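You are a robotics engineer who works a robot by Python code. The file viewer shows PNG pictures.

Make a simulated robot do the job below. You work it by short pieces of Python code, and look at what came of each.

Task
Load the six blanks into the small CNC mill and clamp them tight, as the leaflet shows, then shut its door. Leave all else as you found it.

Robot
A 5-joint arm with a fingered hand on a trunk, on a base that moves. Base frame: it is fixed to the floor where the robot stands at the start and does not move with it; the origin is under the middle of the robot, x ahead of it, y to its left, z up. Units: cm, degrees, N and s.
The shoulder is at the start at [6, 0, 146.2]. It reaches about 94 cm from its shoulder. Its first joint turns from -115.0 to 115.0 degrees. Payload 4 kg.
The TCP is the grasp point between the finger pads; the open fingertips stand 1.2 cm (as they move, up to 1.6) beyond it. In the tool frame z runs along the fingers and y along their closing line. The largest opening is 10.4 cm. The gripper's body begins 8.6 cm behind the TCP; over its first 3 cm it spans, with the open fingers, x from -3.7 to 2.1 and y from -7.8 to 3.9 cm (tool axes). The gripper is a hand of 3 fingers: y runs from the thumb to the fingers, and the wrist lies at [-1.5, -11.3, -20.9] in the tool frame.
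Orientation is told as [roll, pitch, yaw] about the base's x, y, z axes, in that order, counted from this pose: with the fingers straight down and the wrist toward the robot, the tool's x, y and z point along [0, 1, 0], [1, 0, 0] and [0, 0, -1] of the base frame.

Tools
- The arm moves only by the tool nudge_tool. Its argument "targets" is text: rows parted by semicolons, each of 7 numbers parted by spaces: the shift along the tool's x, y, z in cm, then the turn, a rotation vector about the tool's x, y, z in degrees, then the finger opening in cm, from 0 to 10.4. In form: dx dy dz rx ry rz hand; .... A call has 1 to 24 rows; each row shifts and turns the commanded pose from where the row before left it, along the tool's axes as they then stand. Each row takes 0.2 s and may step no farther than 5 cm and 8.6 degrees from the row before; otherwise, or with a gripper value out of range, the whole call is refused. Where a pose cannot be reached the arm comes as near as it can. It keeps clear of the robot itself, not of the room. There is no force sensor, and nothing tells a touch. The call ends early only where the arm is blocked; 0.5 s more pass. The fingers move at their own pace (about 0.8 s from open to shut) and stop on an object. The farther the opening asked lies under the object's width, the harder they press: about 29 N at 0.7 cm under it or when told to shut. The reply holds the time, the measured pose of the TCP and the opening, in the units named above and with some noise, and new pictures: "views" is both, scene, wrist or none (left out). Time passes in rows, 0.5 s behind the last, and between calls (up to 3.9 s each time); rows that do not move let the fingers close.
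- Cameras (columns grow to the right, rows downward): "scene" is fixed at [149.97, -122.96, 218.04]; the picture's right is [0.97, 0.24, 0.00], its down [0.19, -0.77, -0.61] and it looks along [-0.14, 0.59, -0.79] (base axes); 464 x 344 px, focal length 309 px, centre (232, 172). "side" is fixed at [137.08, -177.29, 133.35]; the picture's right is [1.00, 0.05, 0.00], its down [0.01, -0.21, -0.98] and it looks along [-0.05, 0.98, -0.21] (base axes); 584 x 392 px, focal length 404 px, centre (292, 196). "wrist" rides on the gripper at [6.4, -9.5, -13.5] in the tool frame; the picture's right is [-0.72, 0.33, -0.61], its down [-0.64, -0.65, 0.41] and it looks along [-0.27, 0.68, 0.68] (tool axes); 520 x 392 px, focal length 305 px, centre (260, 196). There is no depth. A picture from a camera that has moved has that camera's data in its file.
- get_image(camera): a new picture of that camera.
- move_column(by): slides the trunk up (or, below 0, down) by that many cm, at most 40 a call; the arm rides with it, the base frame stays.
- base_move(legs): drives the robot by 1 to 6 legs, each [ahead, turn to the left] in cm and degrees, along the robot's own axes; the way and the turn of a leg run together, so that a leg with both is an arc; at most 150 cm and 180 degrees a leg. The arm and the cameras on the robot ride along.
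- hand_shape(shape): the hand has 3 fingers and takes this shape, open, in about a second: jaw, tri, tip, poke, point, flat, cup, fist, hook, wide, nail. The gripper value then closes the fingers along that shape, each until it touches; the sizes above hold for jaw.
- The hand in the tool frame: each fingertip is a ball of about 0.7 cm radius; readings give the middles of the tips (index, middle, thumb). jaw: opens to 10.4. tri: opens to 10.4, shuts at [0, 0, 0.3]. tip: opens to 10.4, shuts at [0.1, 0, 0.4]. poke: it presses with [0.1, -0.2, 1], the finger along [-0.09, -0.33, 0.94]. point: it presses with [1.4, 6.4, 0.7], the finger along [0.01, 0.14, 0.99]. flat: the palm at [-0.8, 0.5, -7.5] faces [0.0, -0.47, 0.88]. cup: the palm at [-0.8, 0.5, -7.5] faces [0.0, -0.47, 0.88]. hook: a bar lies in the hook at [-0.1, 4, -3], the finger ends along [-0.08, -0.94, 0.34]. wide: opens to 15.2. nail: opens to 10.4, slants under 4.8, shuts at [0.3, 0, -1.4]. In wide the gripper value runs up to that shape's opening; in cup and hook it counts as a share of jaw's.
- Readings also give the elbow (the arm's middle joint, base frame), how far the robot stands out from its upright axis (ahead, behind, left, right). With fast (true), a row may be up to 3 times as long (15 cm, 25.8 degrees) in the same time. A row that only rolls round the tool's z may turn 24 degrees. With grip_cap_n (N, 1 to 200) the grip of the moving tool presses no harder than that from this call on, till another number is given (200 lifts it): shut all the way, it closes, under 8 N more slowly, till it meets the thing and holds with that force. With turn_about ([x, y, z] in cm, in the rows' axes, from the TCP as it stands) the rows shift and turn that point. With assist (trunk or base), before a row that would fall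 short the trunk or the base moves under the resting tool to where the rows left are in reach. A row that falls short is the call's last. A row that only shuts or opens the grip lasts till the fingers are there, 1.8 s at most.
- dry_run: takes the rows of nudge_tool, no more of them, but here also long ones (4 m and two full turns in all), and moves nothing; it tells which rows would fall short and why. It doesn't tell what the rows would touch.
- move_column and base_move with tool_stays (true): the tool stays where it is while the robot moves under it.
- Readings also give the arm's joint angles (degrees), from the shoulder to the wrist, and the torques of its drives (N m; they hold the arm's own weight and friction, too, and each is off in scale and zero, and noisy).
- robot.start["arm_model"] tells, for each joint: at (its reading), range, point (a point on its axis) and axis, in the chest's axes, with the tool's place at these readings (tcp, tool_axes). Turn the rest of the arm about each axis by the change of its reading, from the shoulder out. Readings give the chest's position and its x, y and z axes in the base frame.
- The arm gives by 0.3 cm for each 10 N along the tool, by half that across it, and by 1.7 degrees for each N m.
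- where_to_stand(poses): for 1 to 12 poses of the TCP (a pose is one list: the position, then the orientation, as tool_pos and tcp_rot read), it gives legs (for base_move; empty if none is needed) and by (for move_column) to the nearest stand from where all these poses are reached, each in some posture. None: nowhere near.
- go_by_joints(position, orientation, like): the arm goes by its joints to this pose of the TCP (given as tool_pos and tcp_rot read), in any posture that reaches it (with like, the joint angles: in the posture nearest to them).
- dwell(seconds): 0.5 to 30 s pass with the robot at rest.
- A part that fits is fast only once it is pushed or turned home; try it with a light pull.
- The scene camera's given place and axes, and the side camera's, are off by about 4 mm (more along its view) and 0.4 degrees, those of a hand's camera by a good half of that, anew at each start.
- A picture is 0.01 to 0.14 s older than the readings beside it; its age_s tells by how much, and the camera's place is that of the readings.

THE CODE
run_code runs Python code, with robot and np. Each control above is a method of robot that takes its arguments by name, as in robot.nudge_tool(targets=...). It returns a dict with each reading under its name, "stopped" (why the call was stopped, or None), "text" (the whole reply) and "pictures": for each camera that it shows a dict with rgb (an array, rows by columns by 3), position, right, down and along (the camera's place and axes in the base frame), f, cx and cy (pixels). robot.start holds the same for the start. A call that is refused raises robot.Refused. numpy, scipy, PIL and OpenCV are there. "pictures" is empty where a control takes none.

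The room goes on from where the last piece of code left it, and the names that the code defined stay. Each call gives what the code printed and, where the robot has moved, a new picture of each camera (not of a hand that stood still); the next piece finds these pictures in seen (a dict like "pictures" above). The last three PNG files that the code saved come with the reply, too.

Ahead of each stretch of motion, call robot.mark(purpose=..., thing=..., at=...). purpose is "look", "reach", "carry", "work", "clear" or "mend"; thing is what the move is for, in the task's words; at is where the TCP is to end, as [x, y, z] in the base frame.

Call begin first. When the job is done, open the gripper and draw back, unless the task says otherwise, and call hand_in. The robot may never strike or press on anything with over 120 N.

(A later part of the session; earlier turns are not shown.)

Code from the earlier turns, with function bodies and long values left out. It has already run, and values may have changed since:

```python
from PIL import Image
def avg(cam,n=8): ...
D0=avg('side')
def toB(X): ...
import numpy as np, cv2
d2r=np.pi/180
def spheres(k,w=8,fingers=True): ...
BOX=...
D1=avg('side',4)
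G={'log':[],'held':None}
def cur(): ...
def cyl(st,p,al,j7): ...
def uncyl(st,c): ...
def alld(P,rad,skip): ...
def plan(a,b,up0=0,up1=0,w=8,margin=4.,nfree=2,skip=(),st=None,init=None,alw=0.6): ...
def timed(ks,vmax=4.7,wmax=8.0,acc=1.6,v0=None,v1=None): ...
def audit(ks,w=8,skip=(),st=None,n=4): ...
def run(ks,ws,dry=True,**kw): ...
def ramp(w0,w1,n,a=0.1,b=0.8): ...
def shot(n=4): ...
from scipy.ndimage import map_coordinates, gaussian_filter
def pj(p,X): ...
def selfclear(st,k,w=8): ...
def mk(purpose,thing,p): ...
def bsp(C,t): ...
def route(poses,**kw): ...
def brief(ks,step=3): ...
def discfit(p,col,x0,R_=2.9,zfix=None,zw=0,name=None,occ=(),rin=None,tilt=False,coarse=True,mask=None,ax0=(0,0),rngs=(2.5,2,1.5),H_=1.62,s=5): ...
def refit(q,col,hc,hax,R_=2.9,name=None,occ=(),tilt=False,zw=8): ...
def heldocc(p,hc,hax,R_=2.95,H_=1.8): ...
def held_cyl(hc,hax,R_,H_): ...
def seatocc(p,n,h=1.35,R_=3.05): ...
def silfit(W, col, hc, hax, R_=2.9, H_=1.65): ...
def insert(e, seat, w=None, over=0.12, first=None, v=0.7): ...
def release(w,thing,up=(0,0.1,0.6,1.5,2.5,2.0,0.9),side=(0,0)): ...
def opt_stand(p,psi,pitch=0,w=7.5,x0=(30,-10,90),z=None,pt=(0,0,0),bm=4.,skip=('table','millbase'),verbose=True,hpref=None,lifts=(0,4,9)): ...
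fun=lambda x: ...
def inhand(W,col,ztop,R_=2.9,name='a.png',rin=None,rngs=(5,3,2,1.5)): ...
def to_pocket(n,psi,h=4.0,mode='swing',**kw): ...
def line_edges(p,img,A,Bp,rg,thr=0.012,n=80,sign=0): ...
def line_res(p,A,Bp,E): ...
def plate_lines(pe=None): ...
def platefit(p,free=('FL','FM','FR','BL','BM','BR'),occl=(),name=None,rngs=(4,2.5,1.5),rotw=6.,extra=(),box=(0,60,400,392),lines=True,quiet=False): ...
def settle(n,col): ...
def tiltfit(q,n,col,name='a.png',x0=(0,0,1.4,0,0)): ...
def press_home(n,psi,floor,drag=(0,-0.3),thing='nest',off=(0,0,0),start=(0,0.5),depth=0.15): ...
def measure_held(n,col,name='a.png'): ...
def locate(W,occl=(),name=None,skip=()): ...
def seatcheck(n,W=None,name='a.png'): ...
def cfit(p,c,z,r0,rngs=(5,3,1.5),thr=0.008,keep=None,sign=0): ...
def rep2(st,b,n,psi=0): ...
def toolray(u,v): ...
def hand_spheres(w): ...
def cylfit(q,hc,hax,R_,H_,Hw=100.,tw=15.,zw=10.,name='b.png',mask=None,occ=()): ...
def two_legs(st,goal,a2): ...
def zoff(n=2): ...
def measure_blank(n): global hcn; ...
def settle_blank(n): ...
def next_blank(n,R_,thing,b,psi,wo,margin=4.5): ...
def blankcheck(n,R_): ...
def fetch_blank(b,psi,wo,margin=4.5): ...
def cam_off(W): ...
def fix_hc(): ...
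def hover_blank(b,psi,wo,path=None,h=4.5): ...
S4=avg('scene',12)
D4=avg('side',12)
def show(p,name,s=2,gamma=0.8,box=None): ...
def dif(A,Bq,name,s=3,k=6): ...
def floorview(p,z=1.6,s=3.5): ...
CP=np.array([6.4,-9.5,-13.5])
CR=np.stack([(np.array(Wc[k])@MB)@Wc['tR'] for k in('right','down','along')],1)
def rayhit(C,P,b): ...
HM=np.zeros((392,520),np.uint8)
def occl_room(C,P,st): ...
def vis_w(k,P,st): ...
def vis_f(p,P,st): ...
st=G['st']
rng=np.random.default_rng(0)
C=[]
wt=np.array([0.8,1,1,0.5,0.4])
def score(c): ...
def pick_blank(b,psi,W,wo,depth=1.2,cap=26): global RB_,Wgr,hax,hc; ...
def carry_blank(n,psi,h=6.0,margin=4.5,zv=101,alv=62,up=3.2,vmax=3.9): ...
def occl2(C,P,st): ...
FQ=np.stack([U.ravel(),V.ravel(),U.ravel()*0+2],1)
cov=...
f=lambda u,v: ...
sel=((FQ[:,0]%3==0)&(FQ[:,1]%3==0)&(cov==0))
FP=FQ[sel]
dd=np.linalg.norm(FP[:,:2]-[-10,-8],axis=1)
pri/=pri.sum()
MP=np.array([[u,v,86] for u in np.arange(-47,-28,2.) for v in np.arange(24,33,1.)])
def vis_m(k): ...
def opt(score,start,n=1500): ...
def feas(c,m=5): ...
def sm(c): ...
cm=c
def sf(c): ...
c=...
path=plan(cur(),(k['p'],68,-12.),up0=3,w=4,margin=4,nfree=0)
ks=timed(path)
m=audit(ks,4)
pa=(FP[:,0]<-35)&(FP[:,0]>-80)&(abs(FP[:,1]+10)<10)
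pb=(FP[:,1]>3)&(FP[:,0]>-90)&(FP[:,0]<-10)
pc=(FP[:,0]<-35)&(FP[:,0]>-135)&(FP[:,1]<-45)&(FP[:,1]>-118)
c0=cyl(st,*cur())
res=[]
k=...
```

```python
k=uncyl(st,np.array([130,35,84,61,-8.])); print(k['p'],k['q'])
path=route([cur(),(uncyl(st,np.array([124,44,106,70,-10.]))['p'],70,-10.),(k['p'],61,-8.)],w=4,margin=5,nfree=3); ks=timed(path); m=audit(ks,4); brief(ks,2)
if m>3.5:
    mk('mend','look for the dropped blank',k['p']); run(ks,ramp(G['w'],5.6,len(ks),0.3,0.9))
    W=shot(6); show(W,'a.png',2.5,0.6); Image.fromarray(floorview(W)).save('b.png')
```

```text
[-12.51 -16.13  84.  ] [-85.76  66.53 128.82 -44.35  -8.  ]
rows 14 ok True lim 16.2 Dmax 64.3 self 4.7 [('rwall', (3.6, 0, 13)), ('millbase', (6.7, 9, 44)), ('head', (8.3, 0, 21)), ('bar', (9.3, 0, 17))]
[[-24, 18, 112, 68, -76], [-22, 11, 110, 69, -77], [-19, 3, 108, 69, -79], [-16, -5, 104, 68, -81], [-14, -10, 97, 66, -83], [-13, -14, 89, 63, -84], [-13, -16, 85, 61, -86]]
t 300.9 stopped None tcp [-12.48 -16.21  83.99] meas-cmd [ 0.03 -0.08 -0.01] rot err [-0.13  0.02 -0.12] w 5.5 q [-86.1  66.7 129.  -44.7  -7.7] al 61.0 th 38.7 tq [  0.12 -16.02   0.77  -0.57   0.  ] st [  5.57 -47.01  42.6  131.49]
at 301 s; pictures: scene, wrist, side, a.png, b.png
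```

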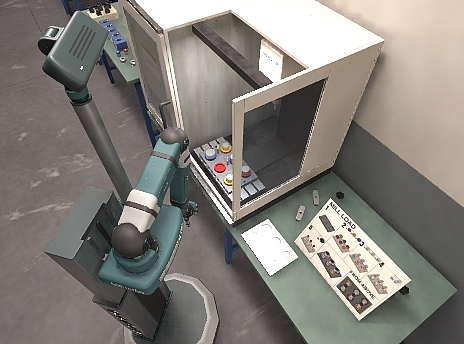

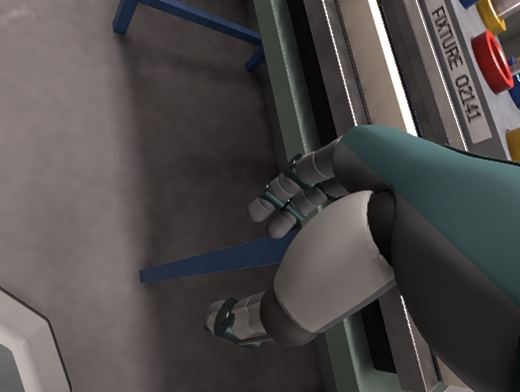

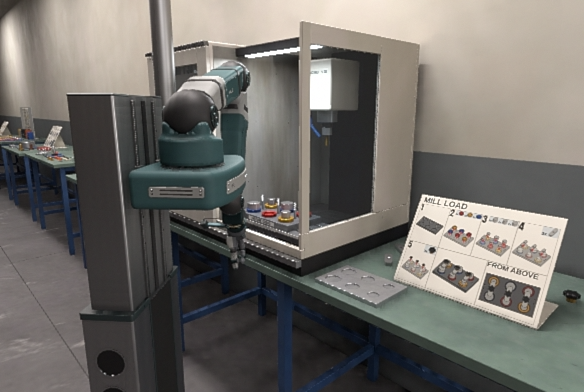

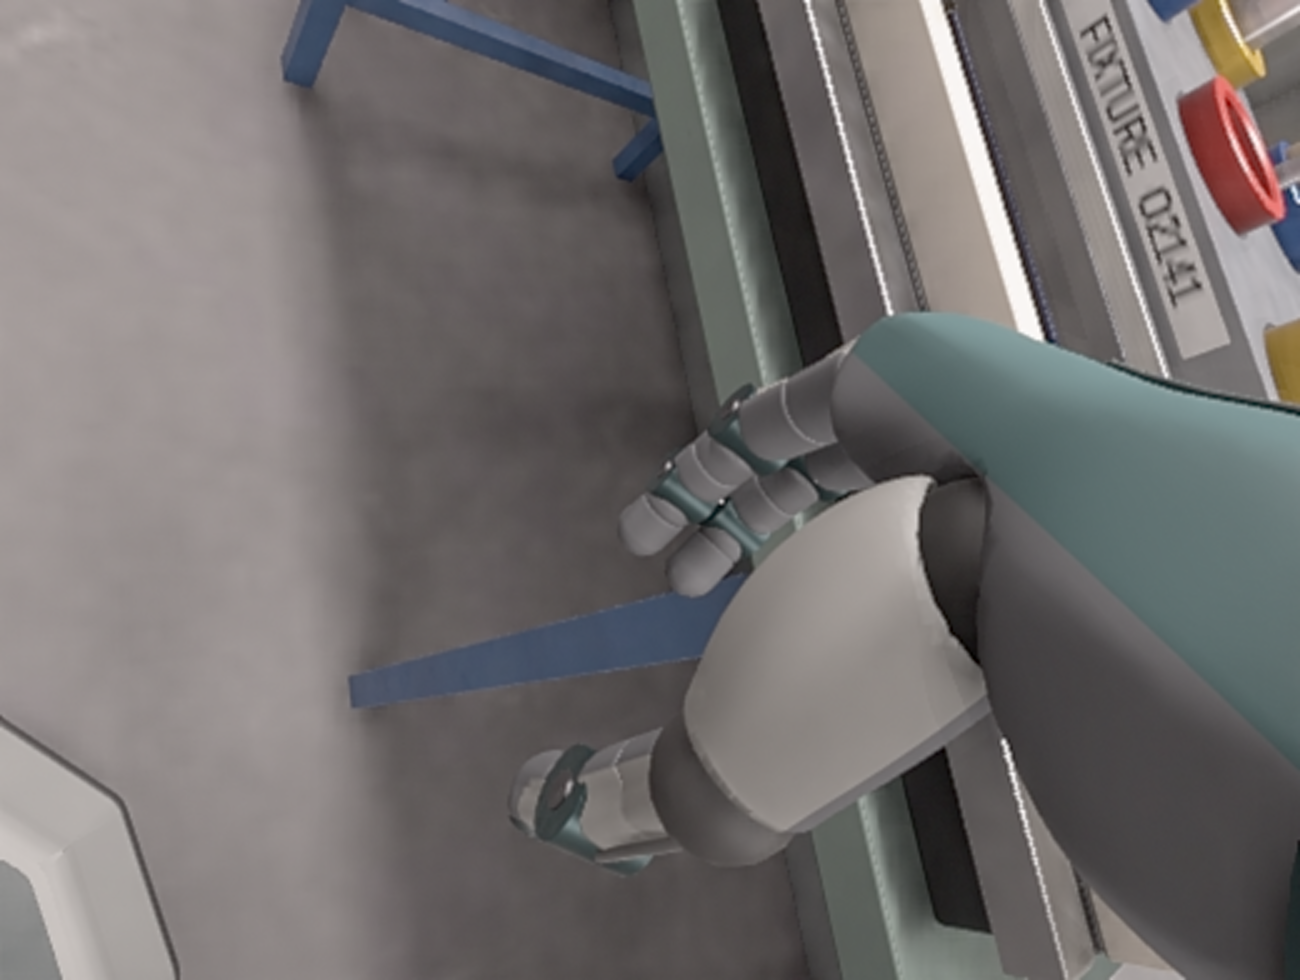

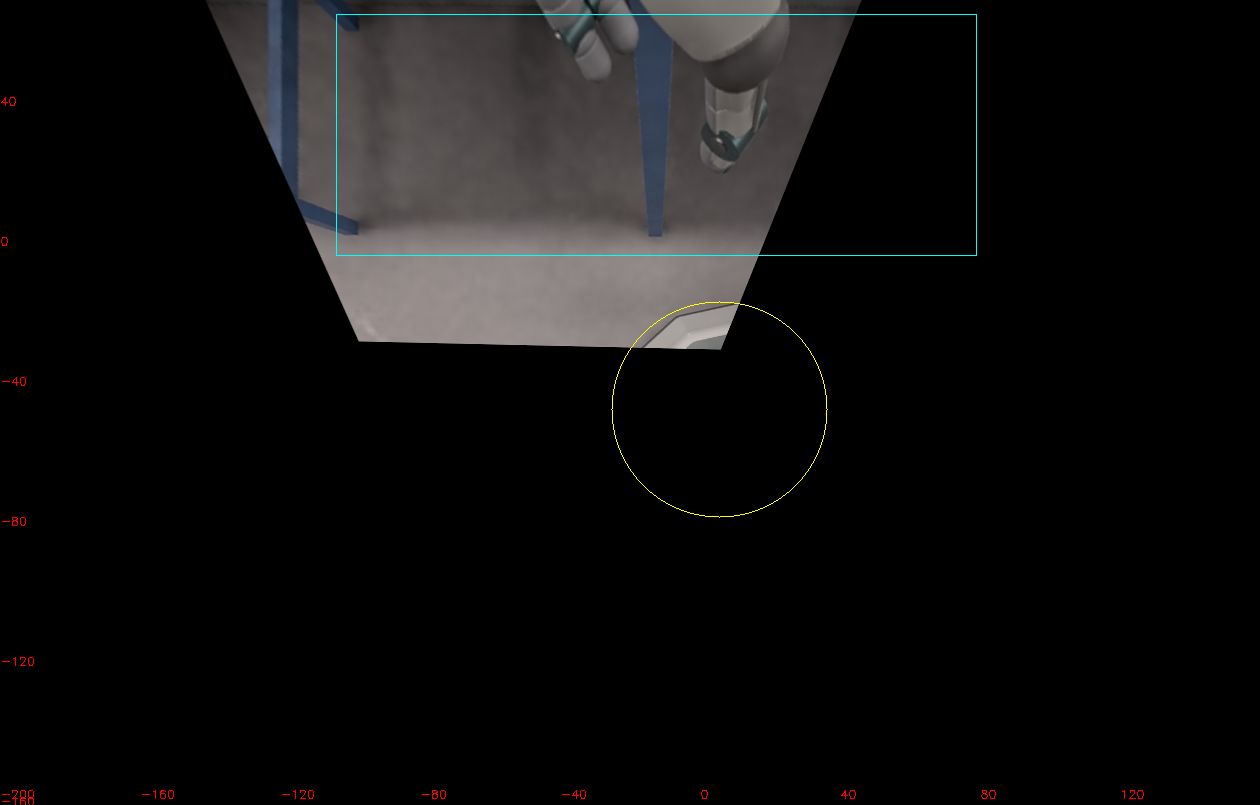

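```python
sh={round(s['t'],1):s for s in G['shots']}
print(list(sh)[-14:])
def prof(s,u0,u1,name=None):
    C_=toB(s['position']); ang=np.arange(-30,85,0.1); out=[]
    for a in ang:
        d=np.array([0,np.sin(a*d2r),-np.cos(a*d2r)]); L=np.linalg.norm(C_[1:]-[2,88])
        P=np.array([[u,C_[1]+d[1]*L,C_[2]+d[2]*L] for u in np.linspace(u0,u1,60)]); q=pj(s,P)
        out.append(np.stack([map_coordinates(np.asarray(s['rgb'],np.float32)[...,c],[q[:,1]-.5,q[:,0]-.5],order=1) for c in range(3)],1))
    return C_,ang,np.array(out)
# back-project strips into the (v,z) plane
Vg,Zg=np.meshgrid(np.arange(-6,10,0.025),np.arange(96,78,-0.025)); ims=[]
for t,(u0,u1) in [(272.4,(-31,-27)),(295.2,(-24,-20)),(300.9,(-30,-24)),(276.8,(-16,-12))]:
    s=sh[t]; acc=0
    for u in np.linspace(u0,u1,5):
        q=pj(s,np.stack([Vg*0+u,Vg,Zg],-1).reshape(-1,3)).reshape(Vg.shape+(2,)).astype(np.float32)
        acc=acc+cv2.remap(np.asarray(s['rgb'],np.float32),q[...,0]-.5,q[...,1]-.5,cv2.INTER_LINEAR)/5
    ims.append(acc); print(t,toB(s['position']))
ed=[np.clip(np.hypot(*np.gradient(np.log(i.mean(2)+10)))*4000,0,255) for i in ims]
im=np.dstack([ed[0],ed[2],ed[3]]).astype(np.uint8).copy()
for v in range(-6,10,2): cv2.putText(im,str(v),(int((v+6)*40),12),0,0.4,(255,255,255))
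for z in range(78,96,2): cv2.putText(im,str(z),(0,int((96-z)*40)),0,0.4,(255,255,255))
Image.fromarray(im).resize((960,1080)).save('a.png')
show(sh[272.4],'b.png',5,0.45,box=(20,0,180,200)); show(sh[290.9],'c.png',5,0.45,box=(20,200,200,392))
```

```text
[258.4, 261.1, 265.5, 267.7, 272.4, 276.8, 280.1, 283.2, 285.7, 290.9, 292.1, 295.2, 297.8, 300.9]
272.4 [-24.51  -4.64 109.98]
295.2 [-16.8   -4.95 114.66]
300.9 [-12.49 -26.73  98.11]
276.8 [ -9.62 -21.78 121.31]
at 301 s; pictures: a.png, b.png, c.png
```

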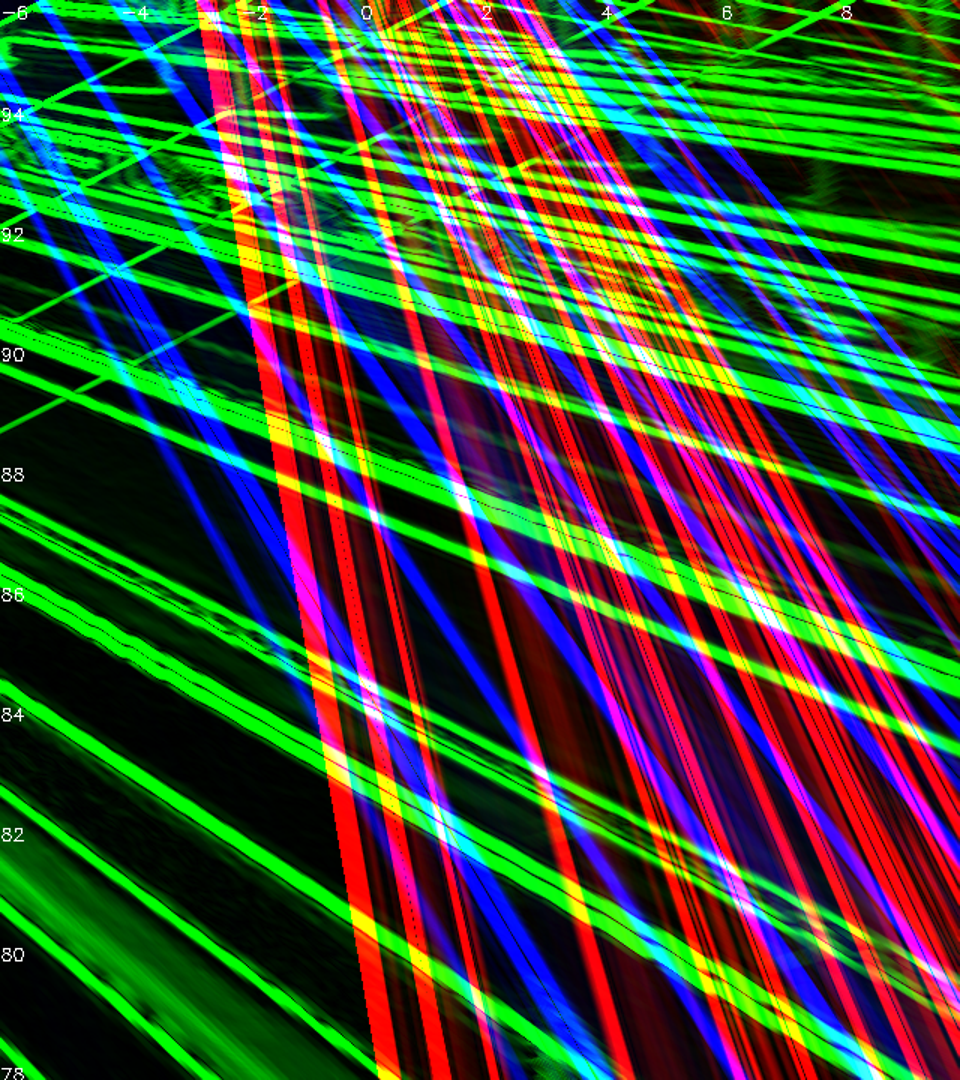

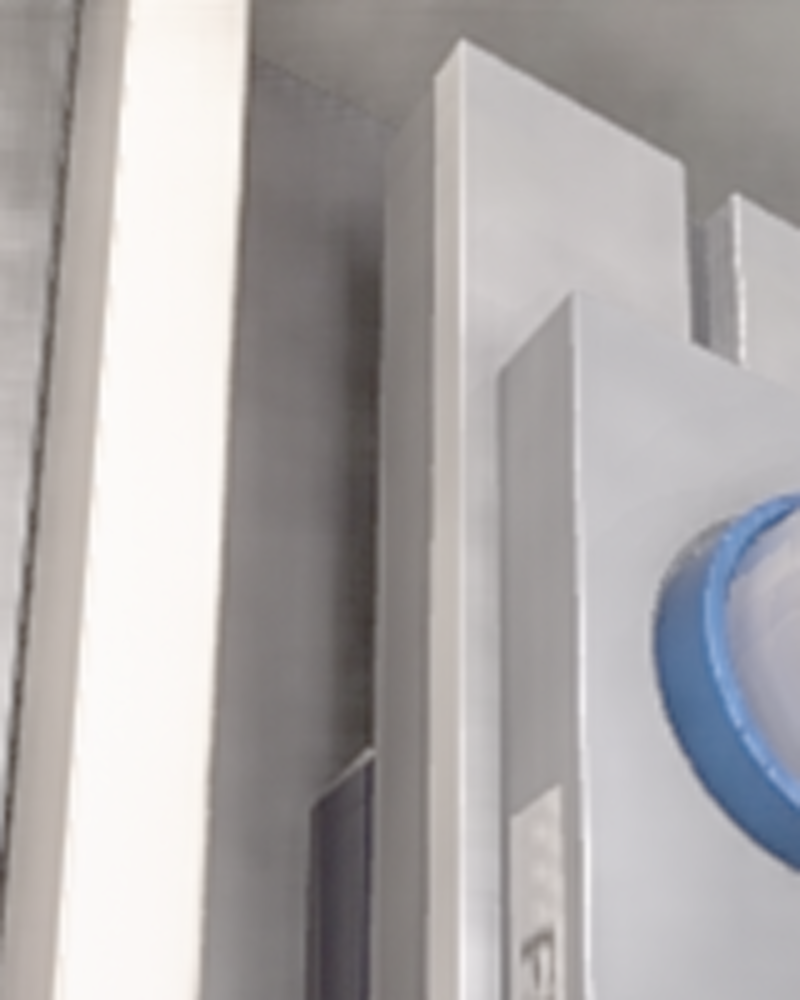

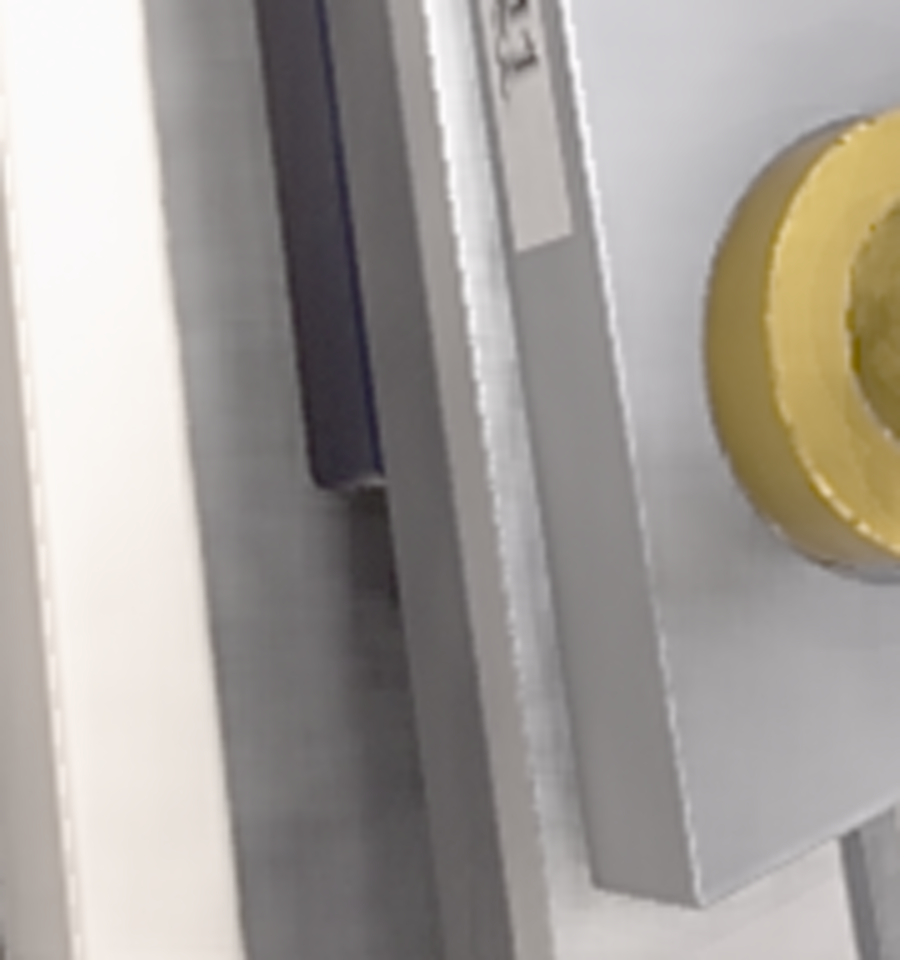

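```python
D6=avg('side',16)
a=np.hstack([np.asarray(D6['rgb'],np.float32)[150:392,0:130],np.asarray(D1['rgb'],np.float32)[150:392,0:130],np.asarray(D0['rgb'],np.float32)[150:392,0:130]]); show(a,'a.png',4,0.6)
a=np.vstack([np.asarray(D6['rgb'],np.float32)[230:392,160:420],np.asarray(D0['rgb'],np.float32)[230:392,160:420]]); show(a,'b.png',4,0.45)
U,V=np.meshgrid(np.arange(-260,260,5.),np.arange(67,-260,-5.)); FP=np.stack([U.ravel(),V.ravel(),U.ravel()*0+2],1)
def covered(FP):
    cov=np.zeros(len(FP),bool)
    for p in (S4,D4): cov|=vis_f(p,FP,st)&~occl2(toB(p['position']),FP,st)
    for s in [s for s in G['shots'] if s['t']>275]:
        cov|=vis_w(dict(p=s['tp'],R=s['tR']),FP,st)&~occl2(s['tp']+s['tR']@CP,FP,st)
    return cov
FP=FP[~covered(FP)]; dd=np.linalg.norm(FP[:,:2]-[0,-8],axis=1); pri=np.exp(-dd/90)/(dd+20)
pri[np.linalg.norm(FP[:,:2]-st[:2],axis=1)<35]=0; pri[(FP[:,1]<-47)&(abs(FP[:,0]-10)<30-0.5*(FP[:,1]+47))]*=0.3; pri/=pri.sum()
c0=cyl(st,*cur()); C2=[]
for i in range(9000):
    c=np.array([rng.uniform(-70,135),rng.uniform(22,60),rng.uniform(70,125),rng.uniform(0,130),rng.uniform(-120,120)]); k=feas(c)
    if k is None: continue
    v=vis_w(k,FP,st)&~occl_room(k['p']+k['R']@CP,FP,st)&(np.linalg.norm(FP-k['p'],axis=1)<280); C2.append((c,v))
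CC=np.array([t[0] for t in C2]); VV=np.array([t[1] for t in C2],np.float32); pr=pri.astype(np.float32)
d0=np.linalg.norm((CC-c0)*wt,axis=1); s1=VV@pr-0.002*d0; out=[]
for i in np.argsort(-s1)[:150]:
    rem=pr*(1-VV[i]); s2=VV@rem; d=np.linalg.norm((CC-CC[i])*wt,axis=1); j=np.argmax(s2-0.002*d)
    out.append((s1[i]+0.7*(s2[j]-0.002*d[j]),CC[i].round(0),VV[i]@pr,CC[j].round(0),s2[j]))
out.sort(key=lambda t:-t[0])
for o in out[:8]: print(np.round(o[0],2),o[1],'%.2f'%o[2],o[3],'%.2f'%o[4])
print('left mass',pri[FP[:,0]<-20].sum())
```

```text
0.33 [122.  39. 107. 130. -77.] 0.39 [22. 35. 91. 50. 54.] 0.27
0.31 [ 20.  54. 120.  63.  64.] 0.38 [-19.  58. 112.  86. 119.] 0.26
0.31 [19. 51. 94. 53. 67.] 0.36 [-19.  58. 112.  86. 119.] 0.28
0.31 [ 22.  49. 103.  55.  75.] 0.37 [-19.  58. 112.  86. 119.] 0.27
0.31 [ 10.  54. 107.  57.  62.] 0.39 [-19.  58. 112.  86. 119.] 0.25
0.3 [ 74.  35.  95. 126.  62.] 0.27 [22. 35. 91. 50. 54.] 0.34
0.3 [ 86.  31. 117. 129.  56.] 0.30 [ 20.  54. 120.  63.  64.] 0.32
0.3 [22. 35. 91. 50. 54.] 0.36 [-51.  38. 111.  79. 107.] 0.30
left mass 0.2803245750374436
at 301 s; pictures: a.png, b.png
```

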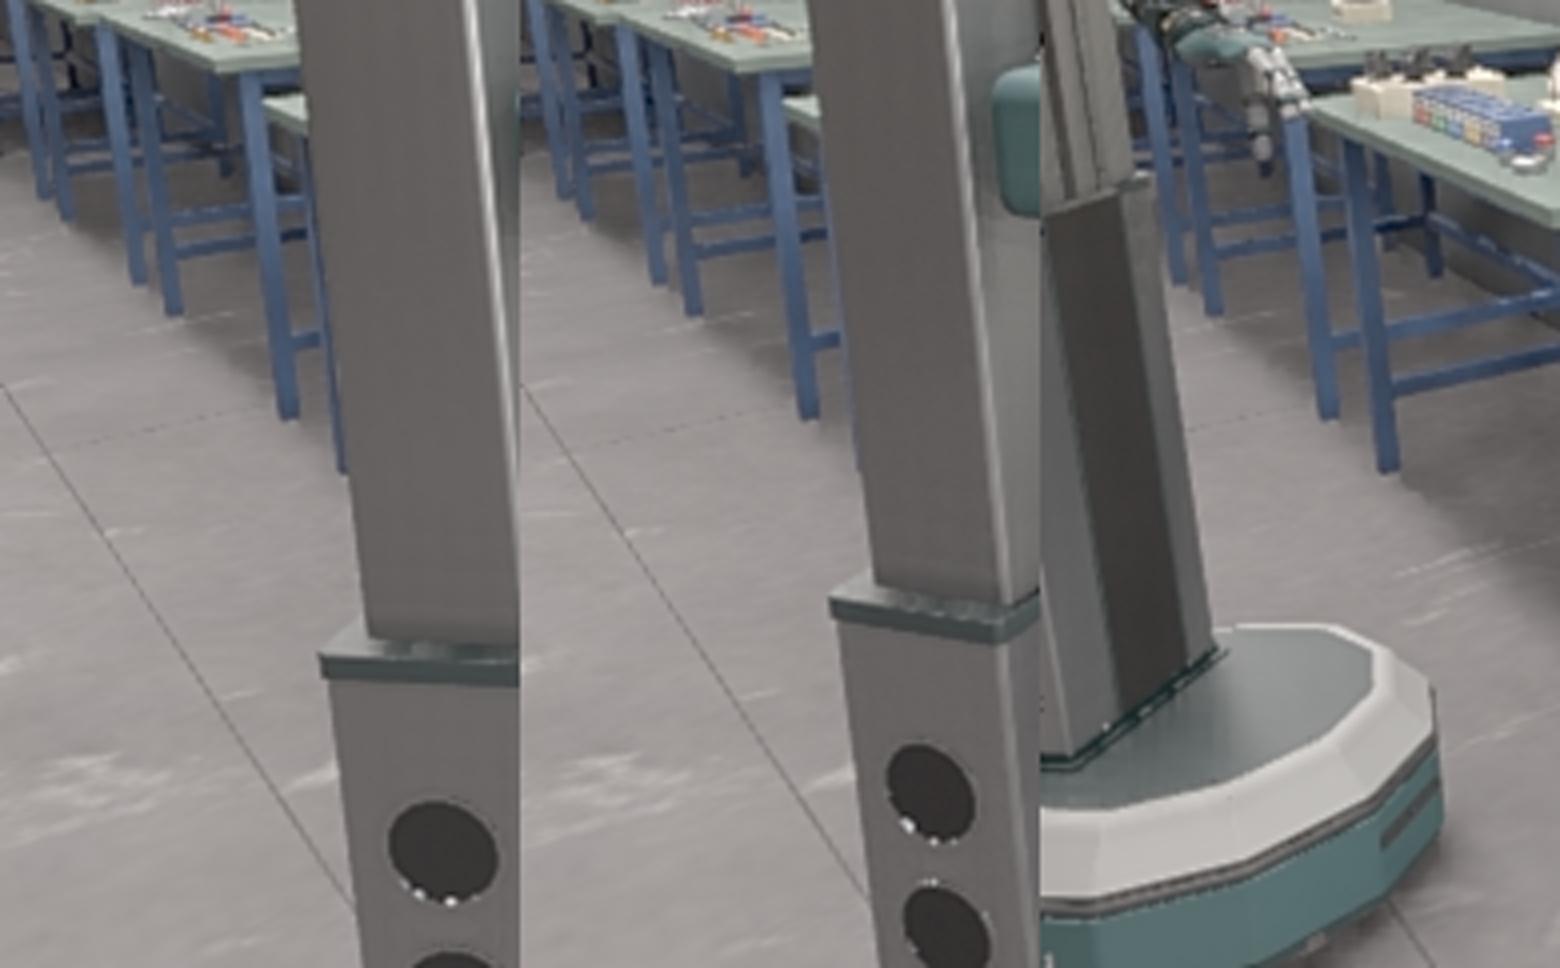

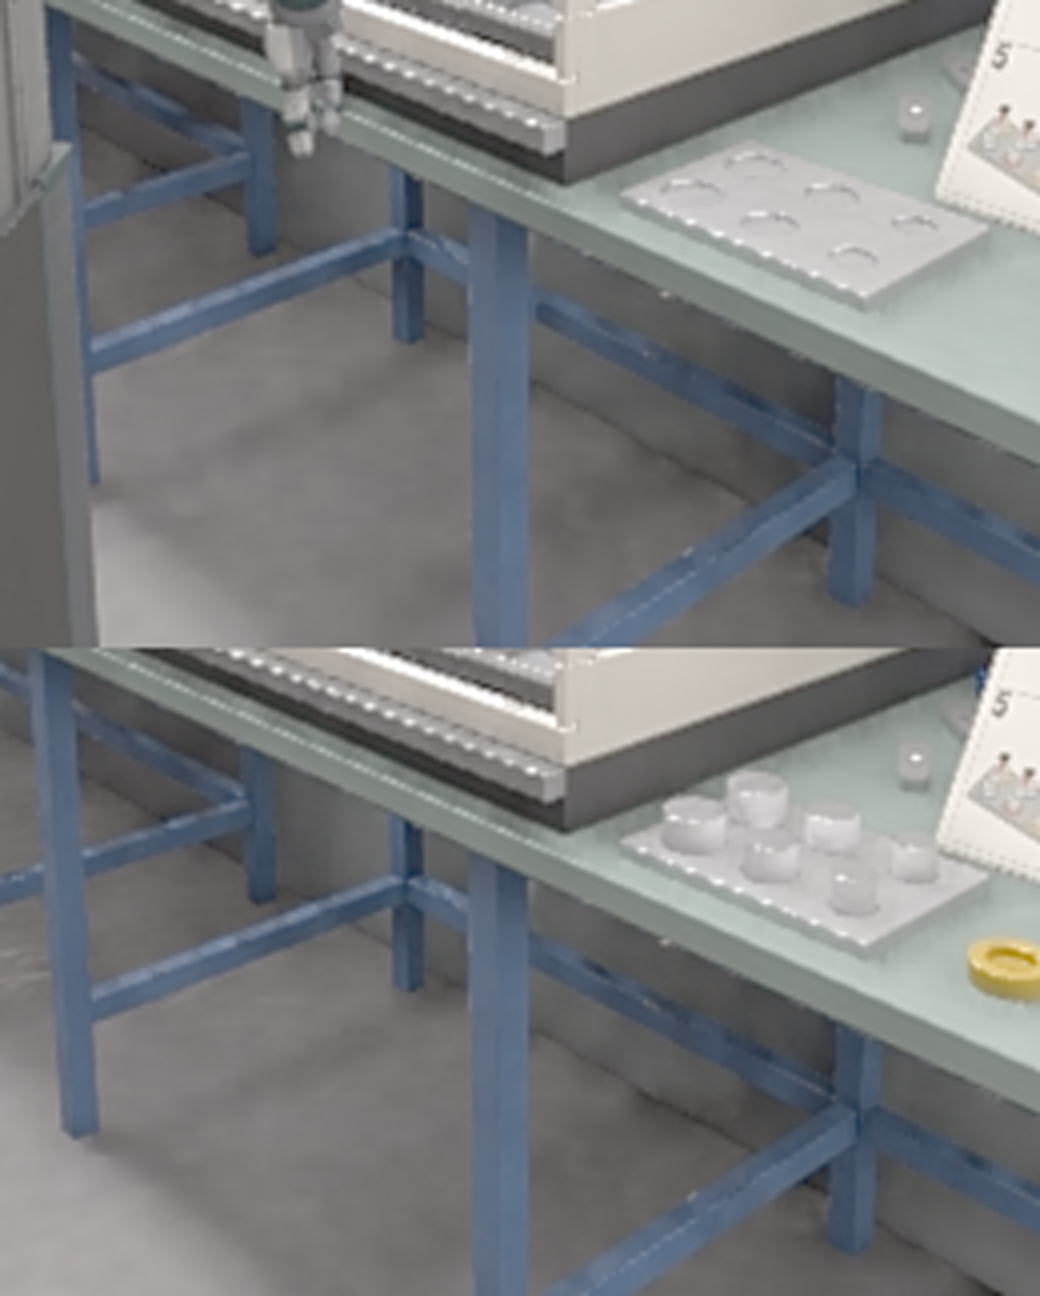

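```python
dd=np.linalg.norm(FP[:,:2]-[-25,-12],axis=1); pri=np.exp(-dd/80)/(dd+20)
pri[np.linalg.norm(FP[:,:2]-st[:2],axis=1)<35]=0; pri[(FP[:,1]<-47)&(abs(FP[:,0]-10)<30-0.5*(FP[:,1]+47))]*=0.3; pri/=pri.sum()
def sf(c):
    k=feas(c,6); return -9 if k is None else (vis_w(k,FP,st)&~occl_room(k['p']+k['R']@CP,FP,st))@pri-0.002*np.linalg.norm((c-c0)*wt)
best=[]
for s0 in ([122,39,107,130,-77],[128,33,90,120,-40],[128,33,90,110,-90]):
    c,sc=opt(sf,s0,600); k=uncyl(st,c); best.append((sc,c)); print(c.round(0),round(sc,2),(vis_w(k,FP,st)&~occl_room(k['p']+k['R']@CP,FP,st))@pri,k['p'],k['q'])
```

```text
[129.  46. 114. 136. -80.] 0.35 0.4647509382765277 [-19.07  -7.71 113.69] [-90.93  62.18  59.45 104.22 -80.01]
[129.  46. 111. 137. -80.] 0.35 0.4652689432423016 [-18.99  -7.55 111.  ] [-90.74  65.77  57.49 103.37 -80.24]
[130.  46. 111. 137. -80.] 0.35 0.46526903534748504 [-19.19  -7.6  110.53] [-90.95  66.61  56.75 103.38 -79.95]
at 301 s; pictures: none, as the robot has not moved
```

```python
c=np.array([127,41,105,130,-78.]); k=feas(c,5); print(k['p'],k['q'],(vis_w(k,FP,st)&~occl_room(k['p']+k['R']@CP,FP,st))@pri)
path=plan(cur(),(k['p'],c[3],c[4]),w=5.6,margin=5,nfree=2); ks=timed(path); m=audit(ks,5.6); brief(ks,2)
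if m>3.5:
    mk('mend','look for the dropped blank',k['p']); run(ks,G['w'])
    W=shot(6); show(W,'a.png',2.5,0.7); Image.fromarray(floorview(W)).save('b.png')
```

```text
[-14.69 -10.2  105.  ] [-88.78  59.6   78.29  82.11 -78.  ] 0.3964986716102028
rows 16 ok True lim 18.4 Dmax 58.5 self 3.8 [('millbase', (7.2, 2, 49)), ('table', (10.5, 0, 44)), ('rwall', (12.3, 15, 54)), ('plate', (13.2, 4, 51))]
[[-13, -16, 85, 63, -86], [-13, -15, 87, 72, -86], [-13, -14, 90, 82, -87], [-14, -14, 93, 92, -88], [-14, -13, 97, 103, -88], [-14, -12, 100, 113, -89], [-14, -11, 103, 123, -89], [-15, -10, 105, 129, -89]]
t 304.6 stopped None tcp [-14.82 -10.22 104.96] meas-cmd [-0.13 -0.02 -0.04] rot err [-0.16 -0.1  -0.08] w 5.53 q [-89.1  59.6  78.6  81.9 -77.9] al 130.1 th 41.7 tq [  0.39 -20.54  -4.99   0.7   -0.07] st [  5.57 -47.01  42.6  131.49]
at 305 s; pictures: scene, wrist, side, a.png, b.png
```

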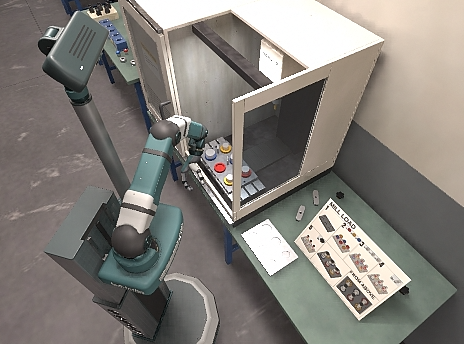

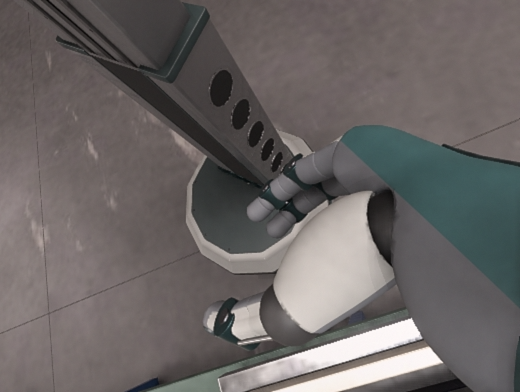

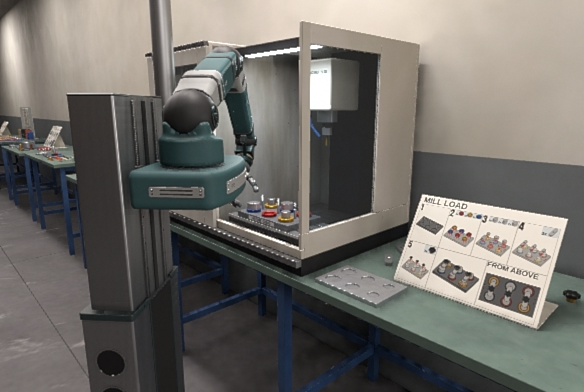

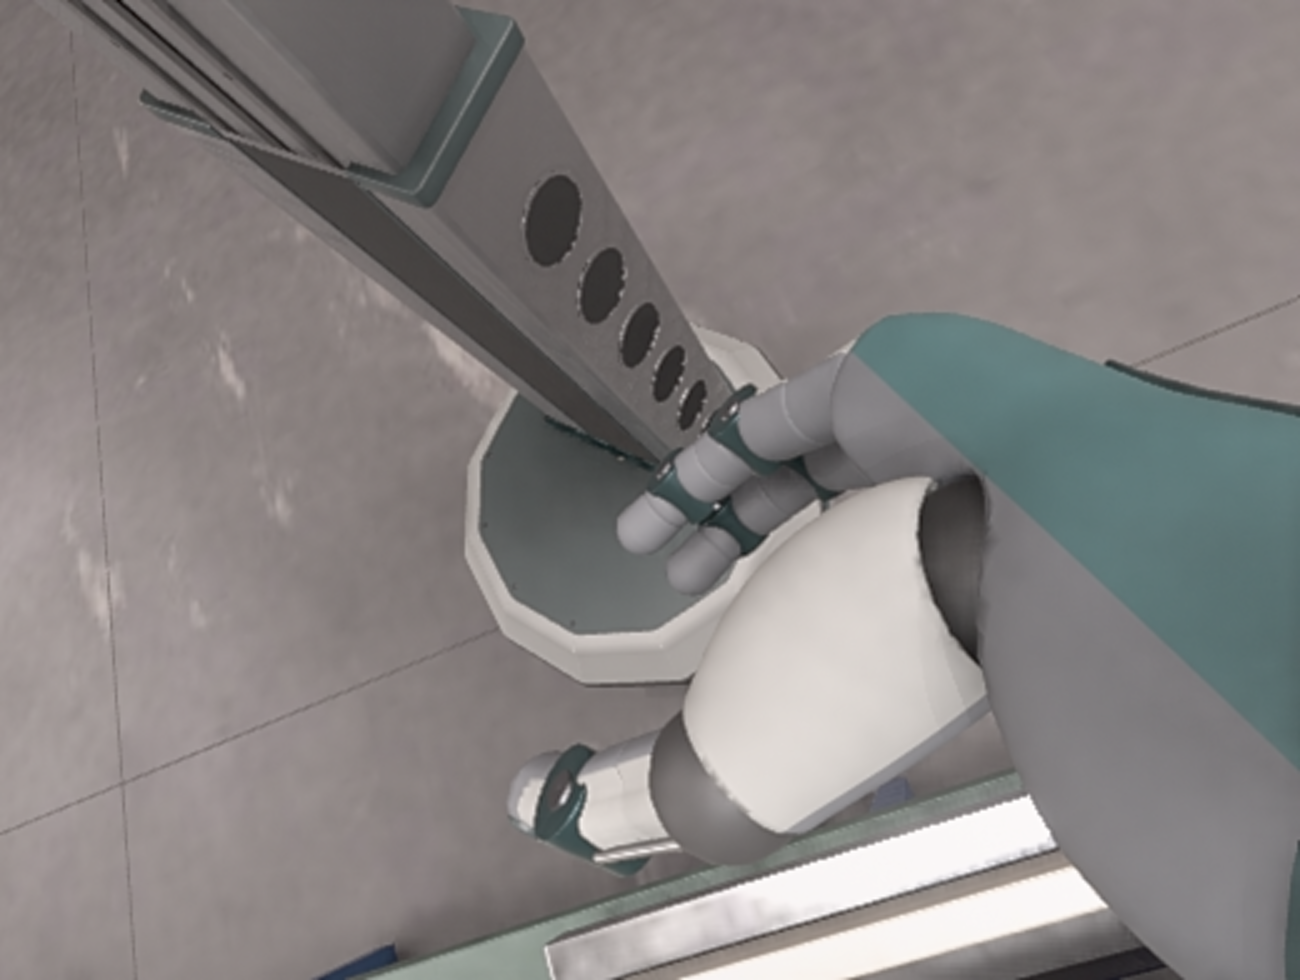

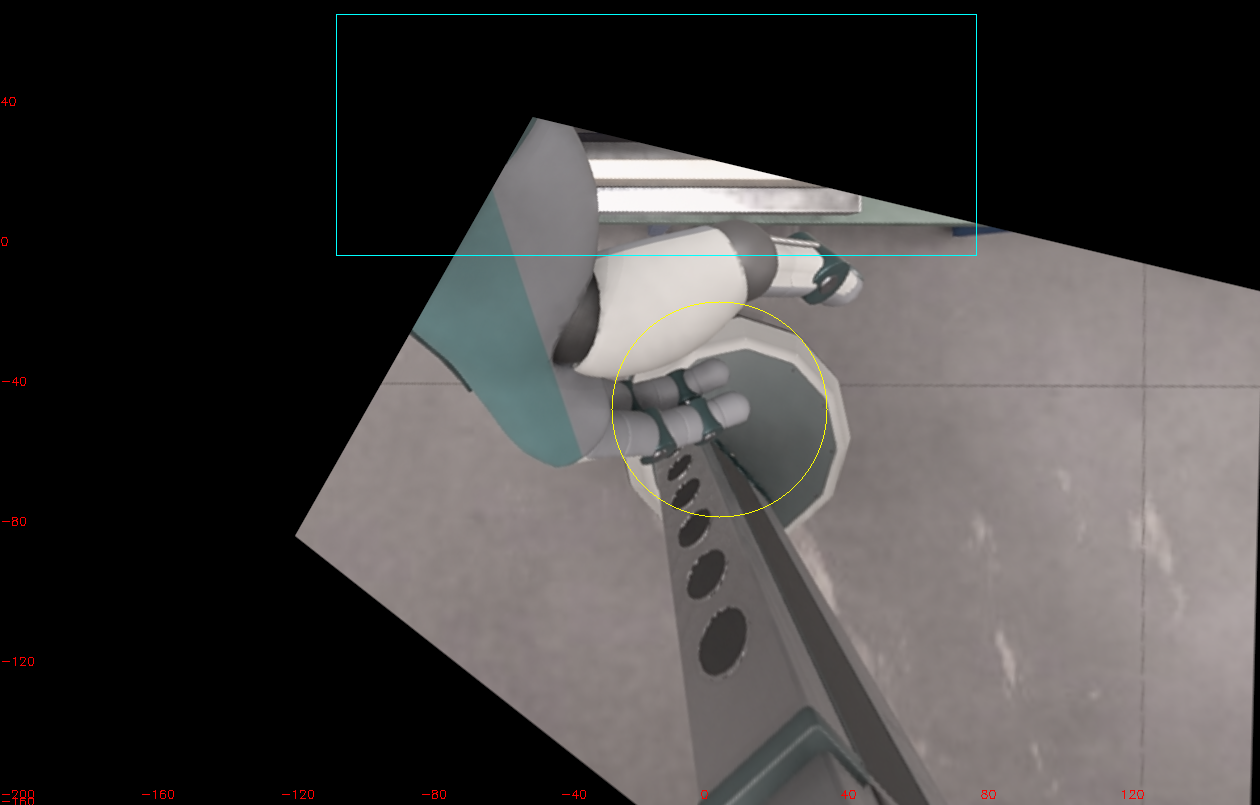

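```python
def enh(p,name,s=3,box=None,k=5):
    a=np.asarray(p['rgb'],np.float32); g=np.log(a.mean(2)+8); h=cv2.GaussianBlur(g,(0,0),0.7)-cv2.GaussianBlur(g,(0,0),8)
    if box: h=h[box[1]:box[3],box[0]:box[2]]
    im=np.clip(128+h*128*k,0,255).astype(np.uint8); Image.fromarray(cv2.resize(im,None,fx=s,fy=s,interpolation=cv2.INTER_CUBIC)).save(name)
Wb=shot(12); enh(Wb,'a.png',2.8); S7=avg('scene',16); enh(S7,'b.png',3); dif(S7,S4,'c.png',3,12)
```

```text
at 305 s; pictures: a.png, b.png, c.png
```

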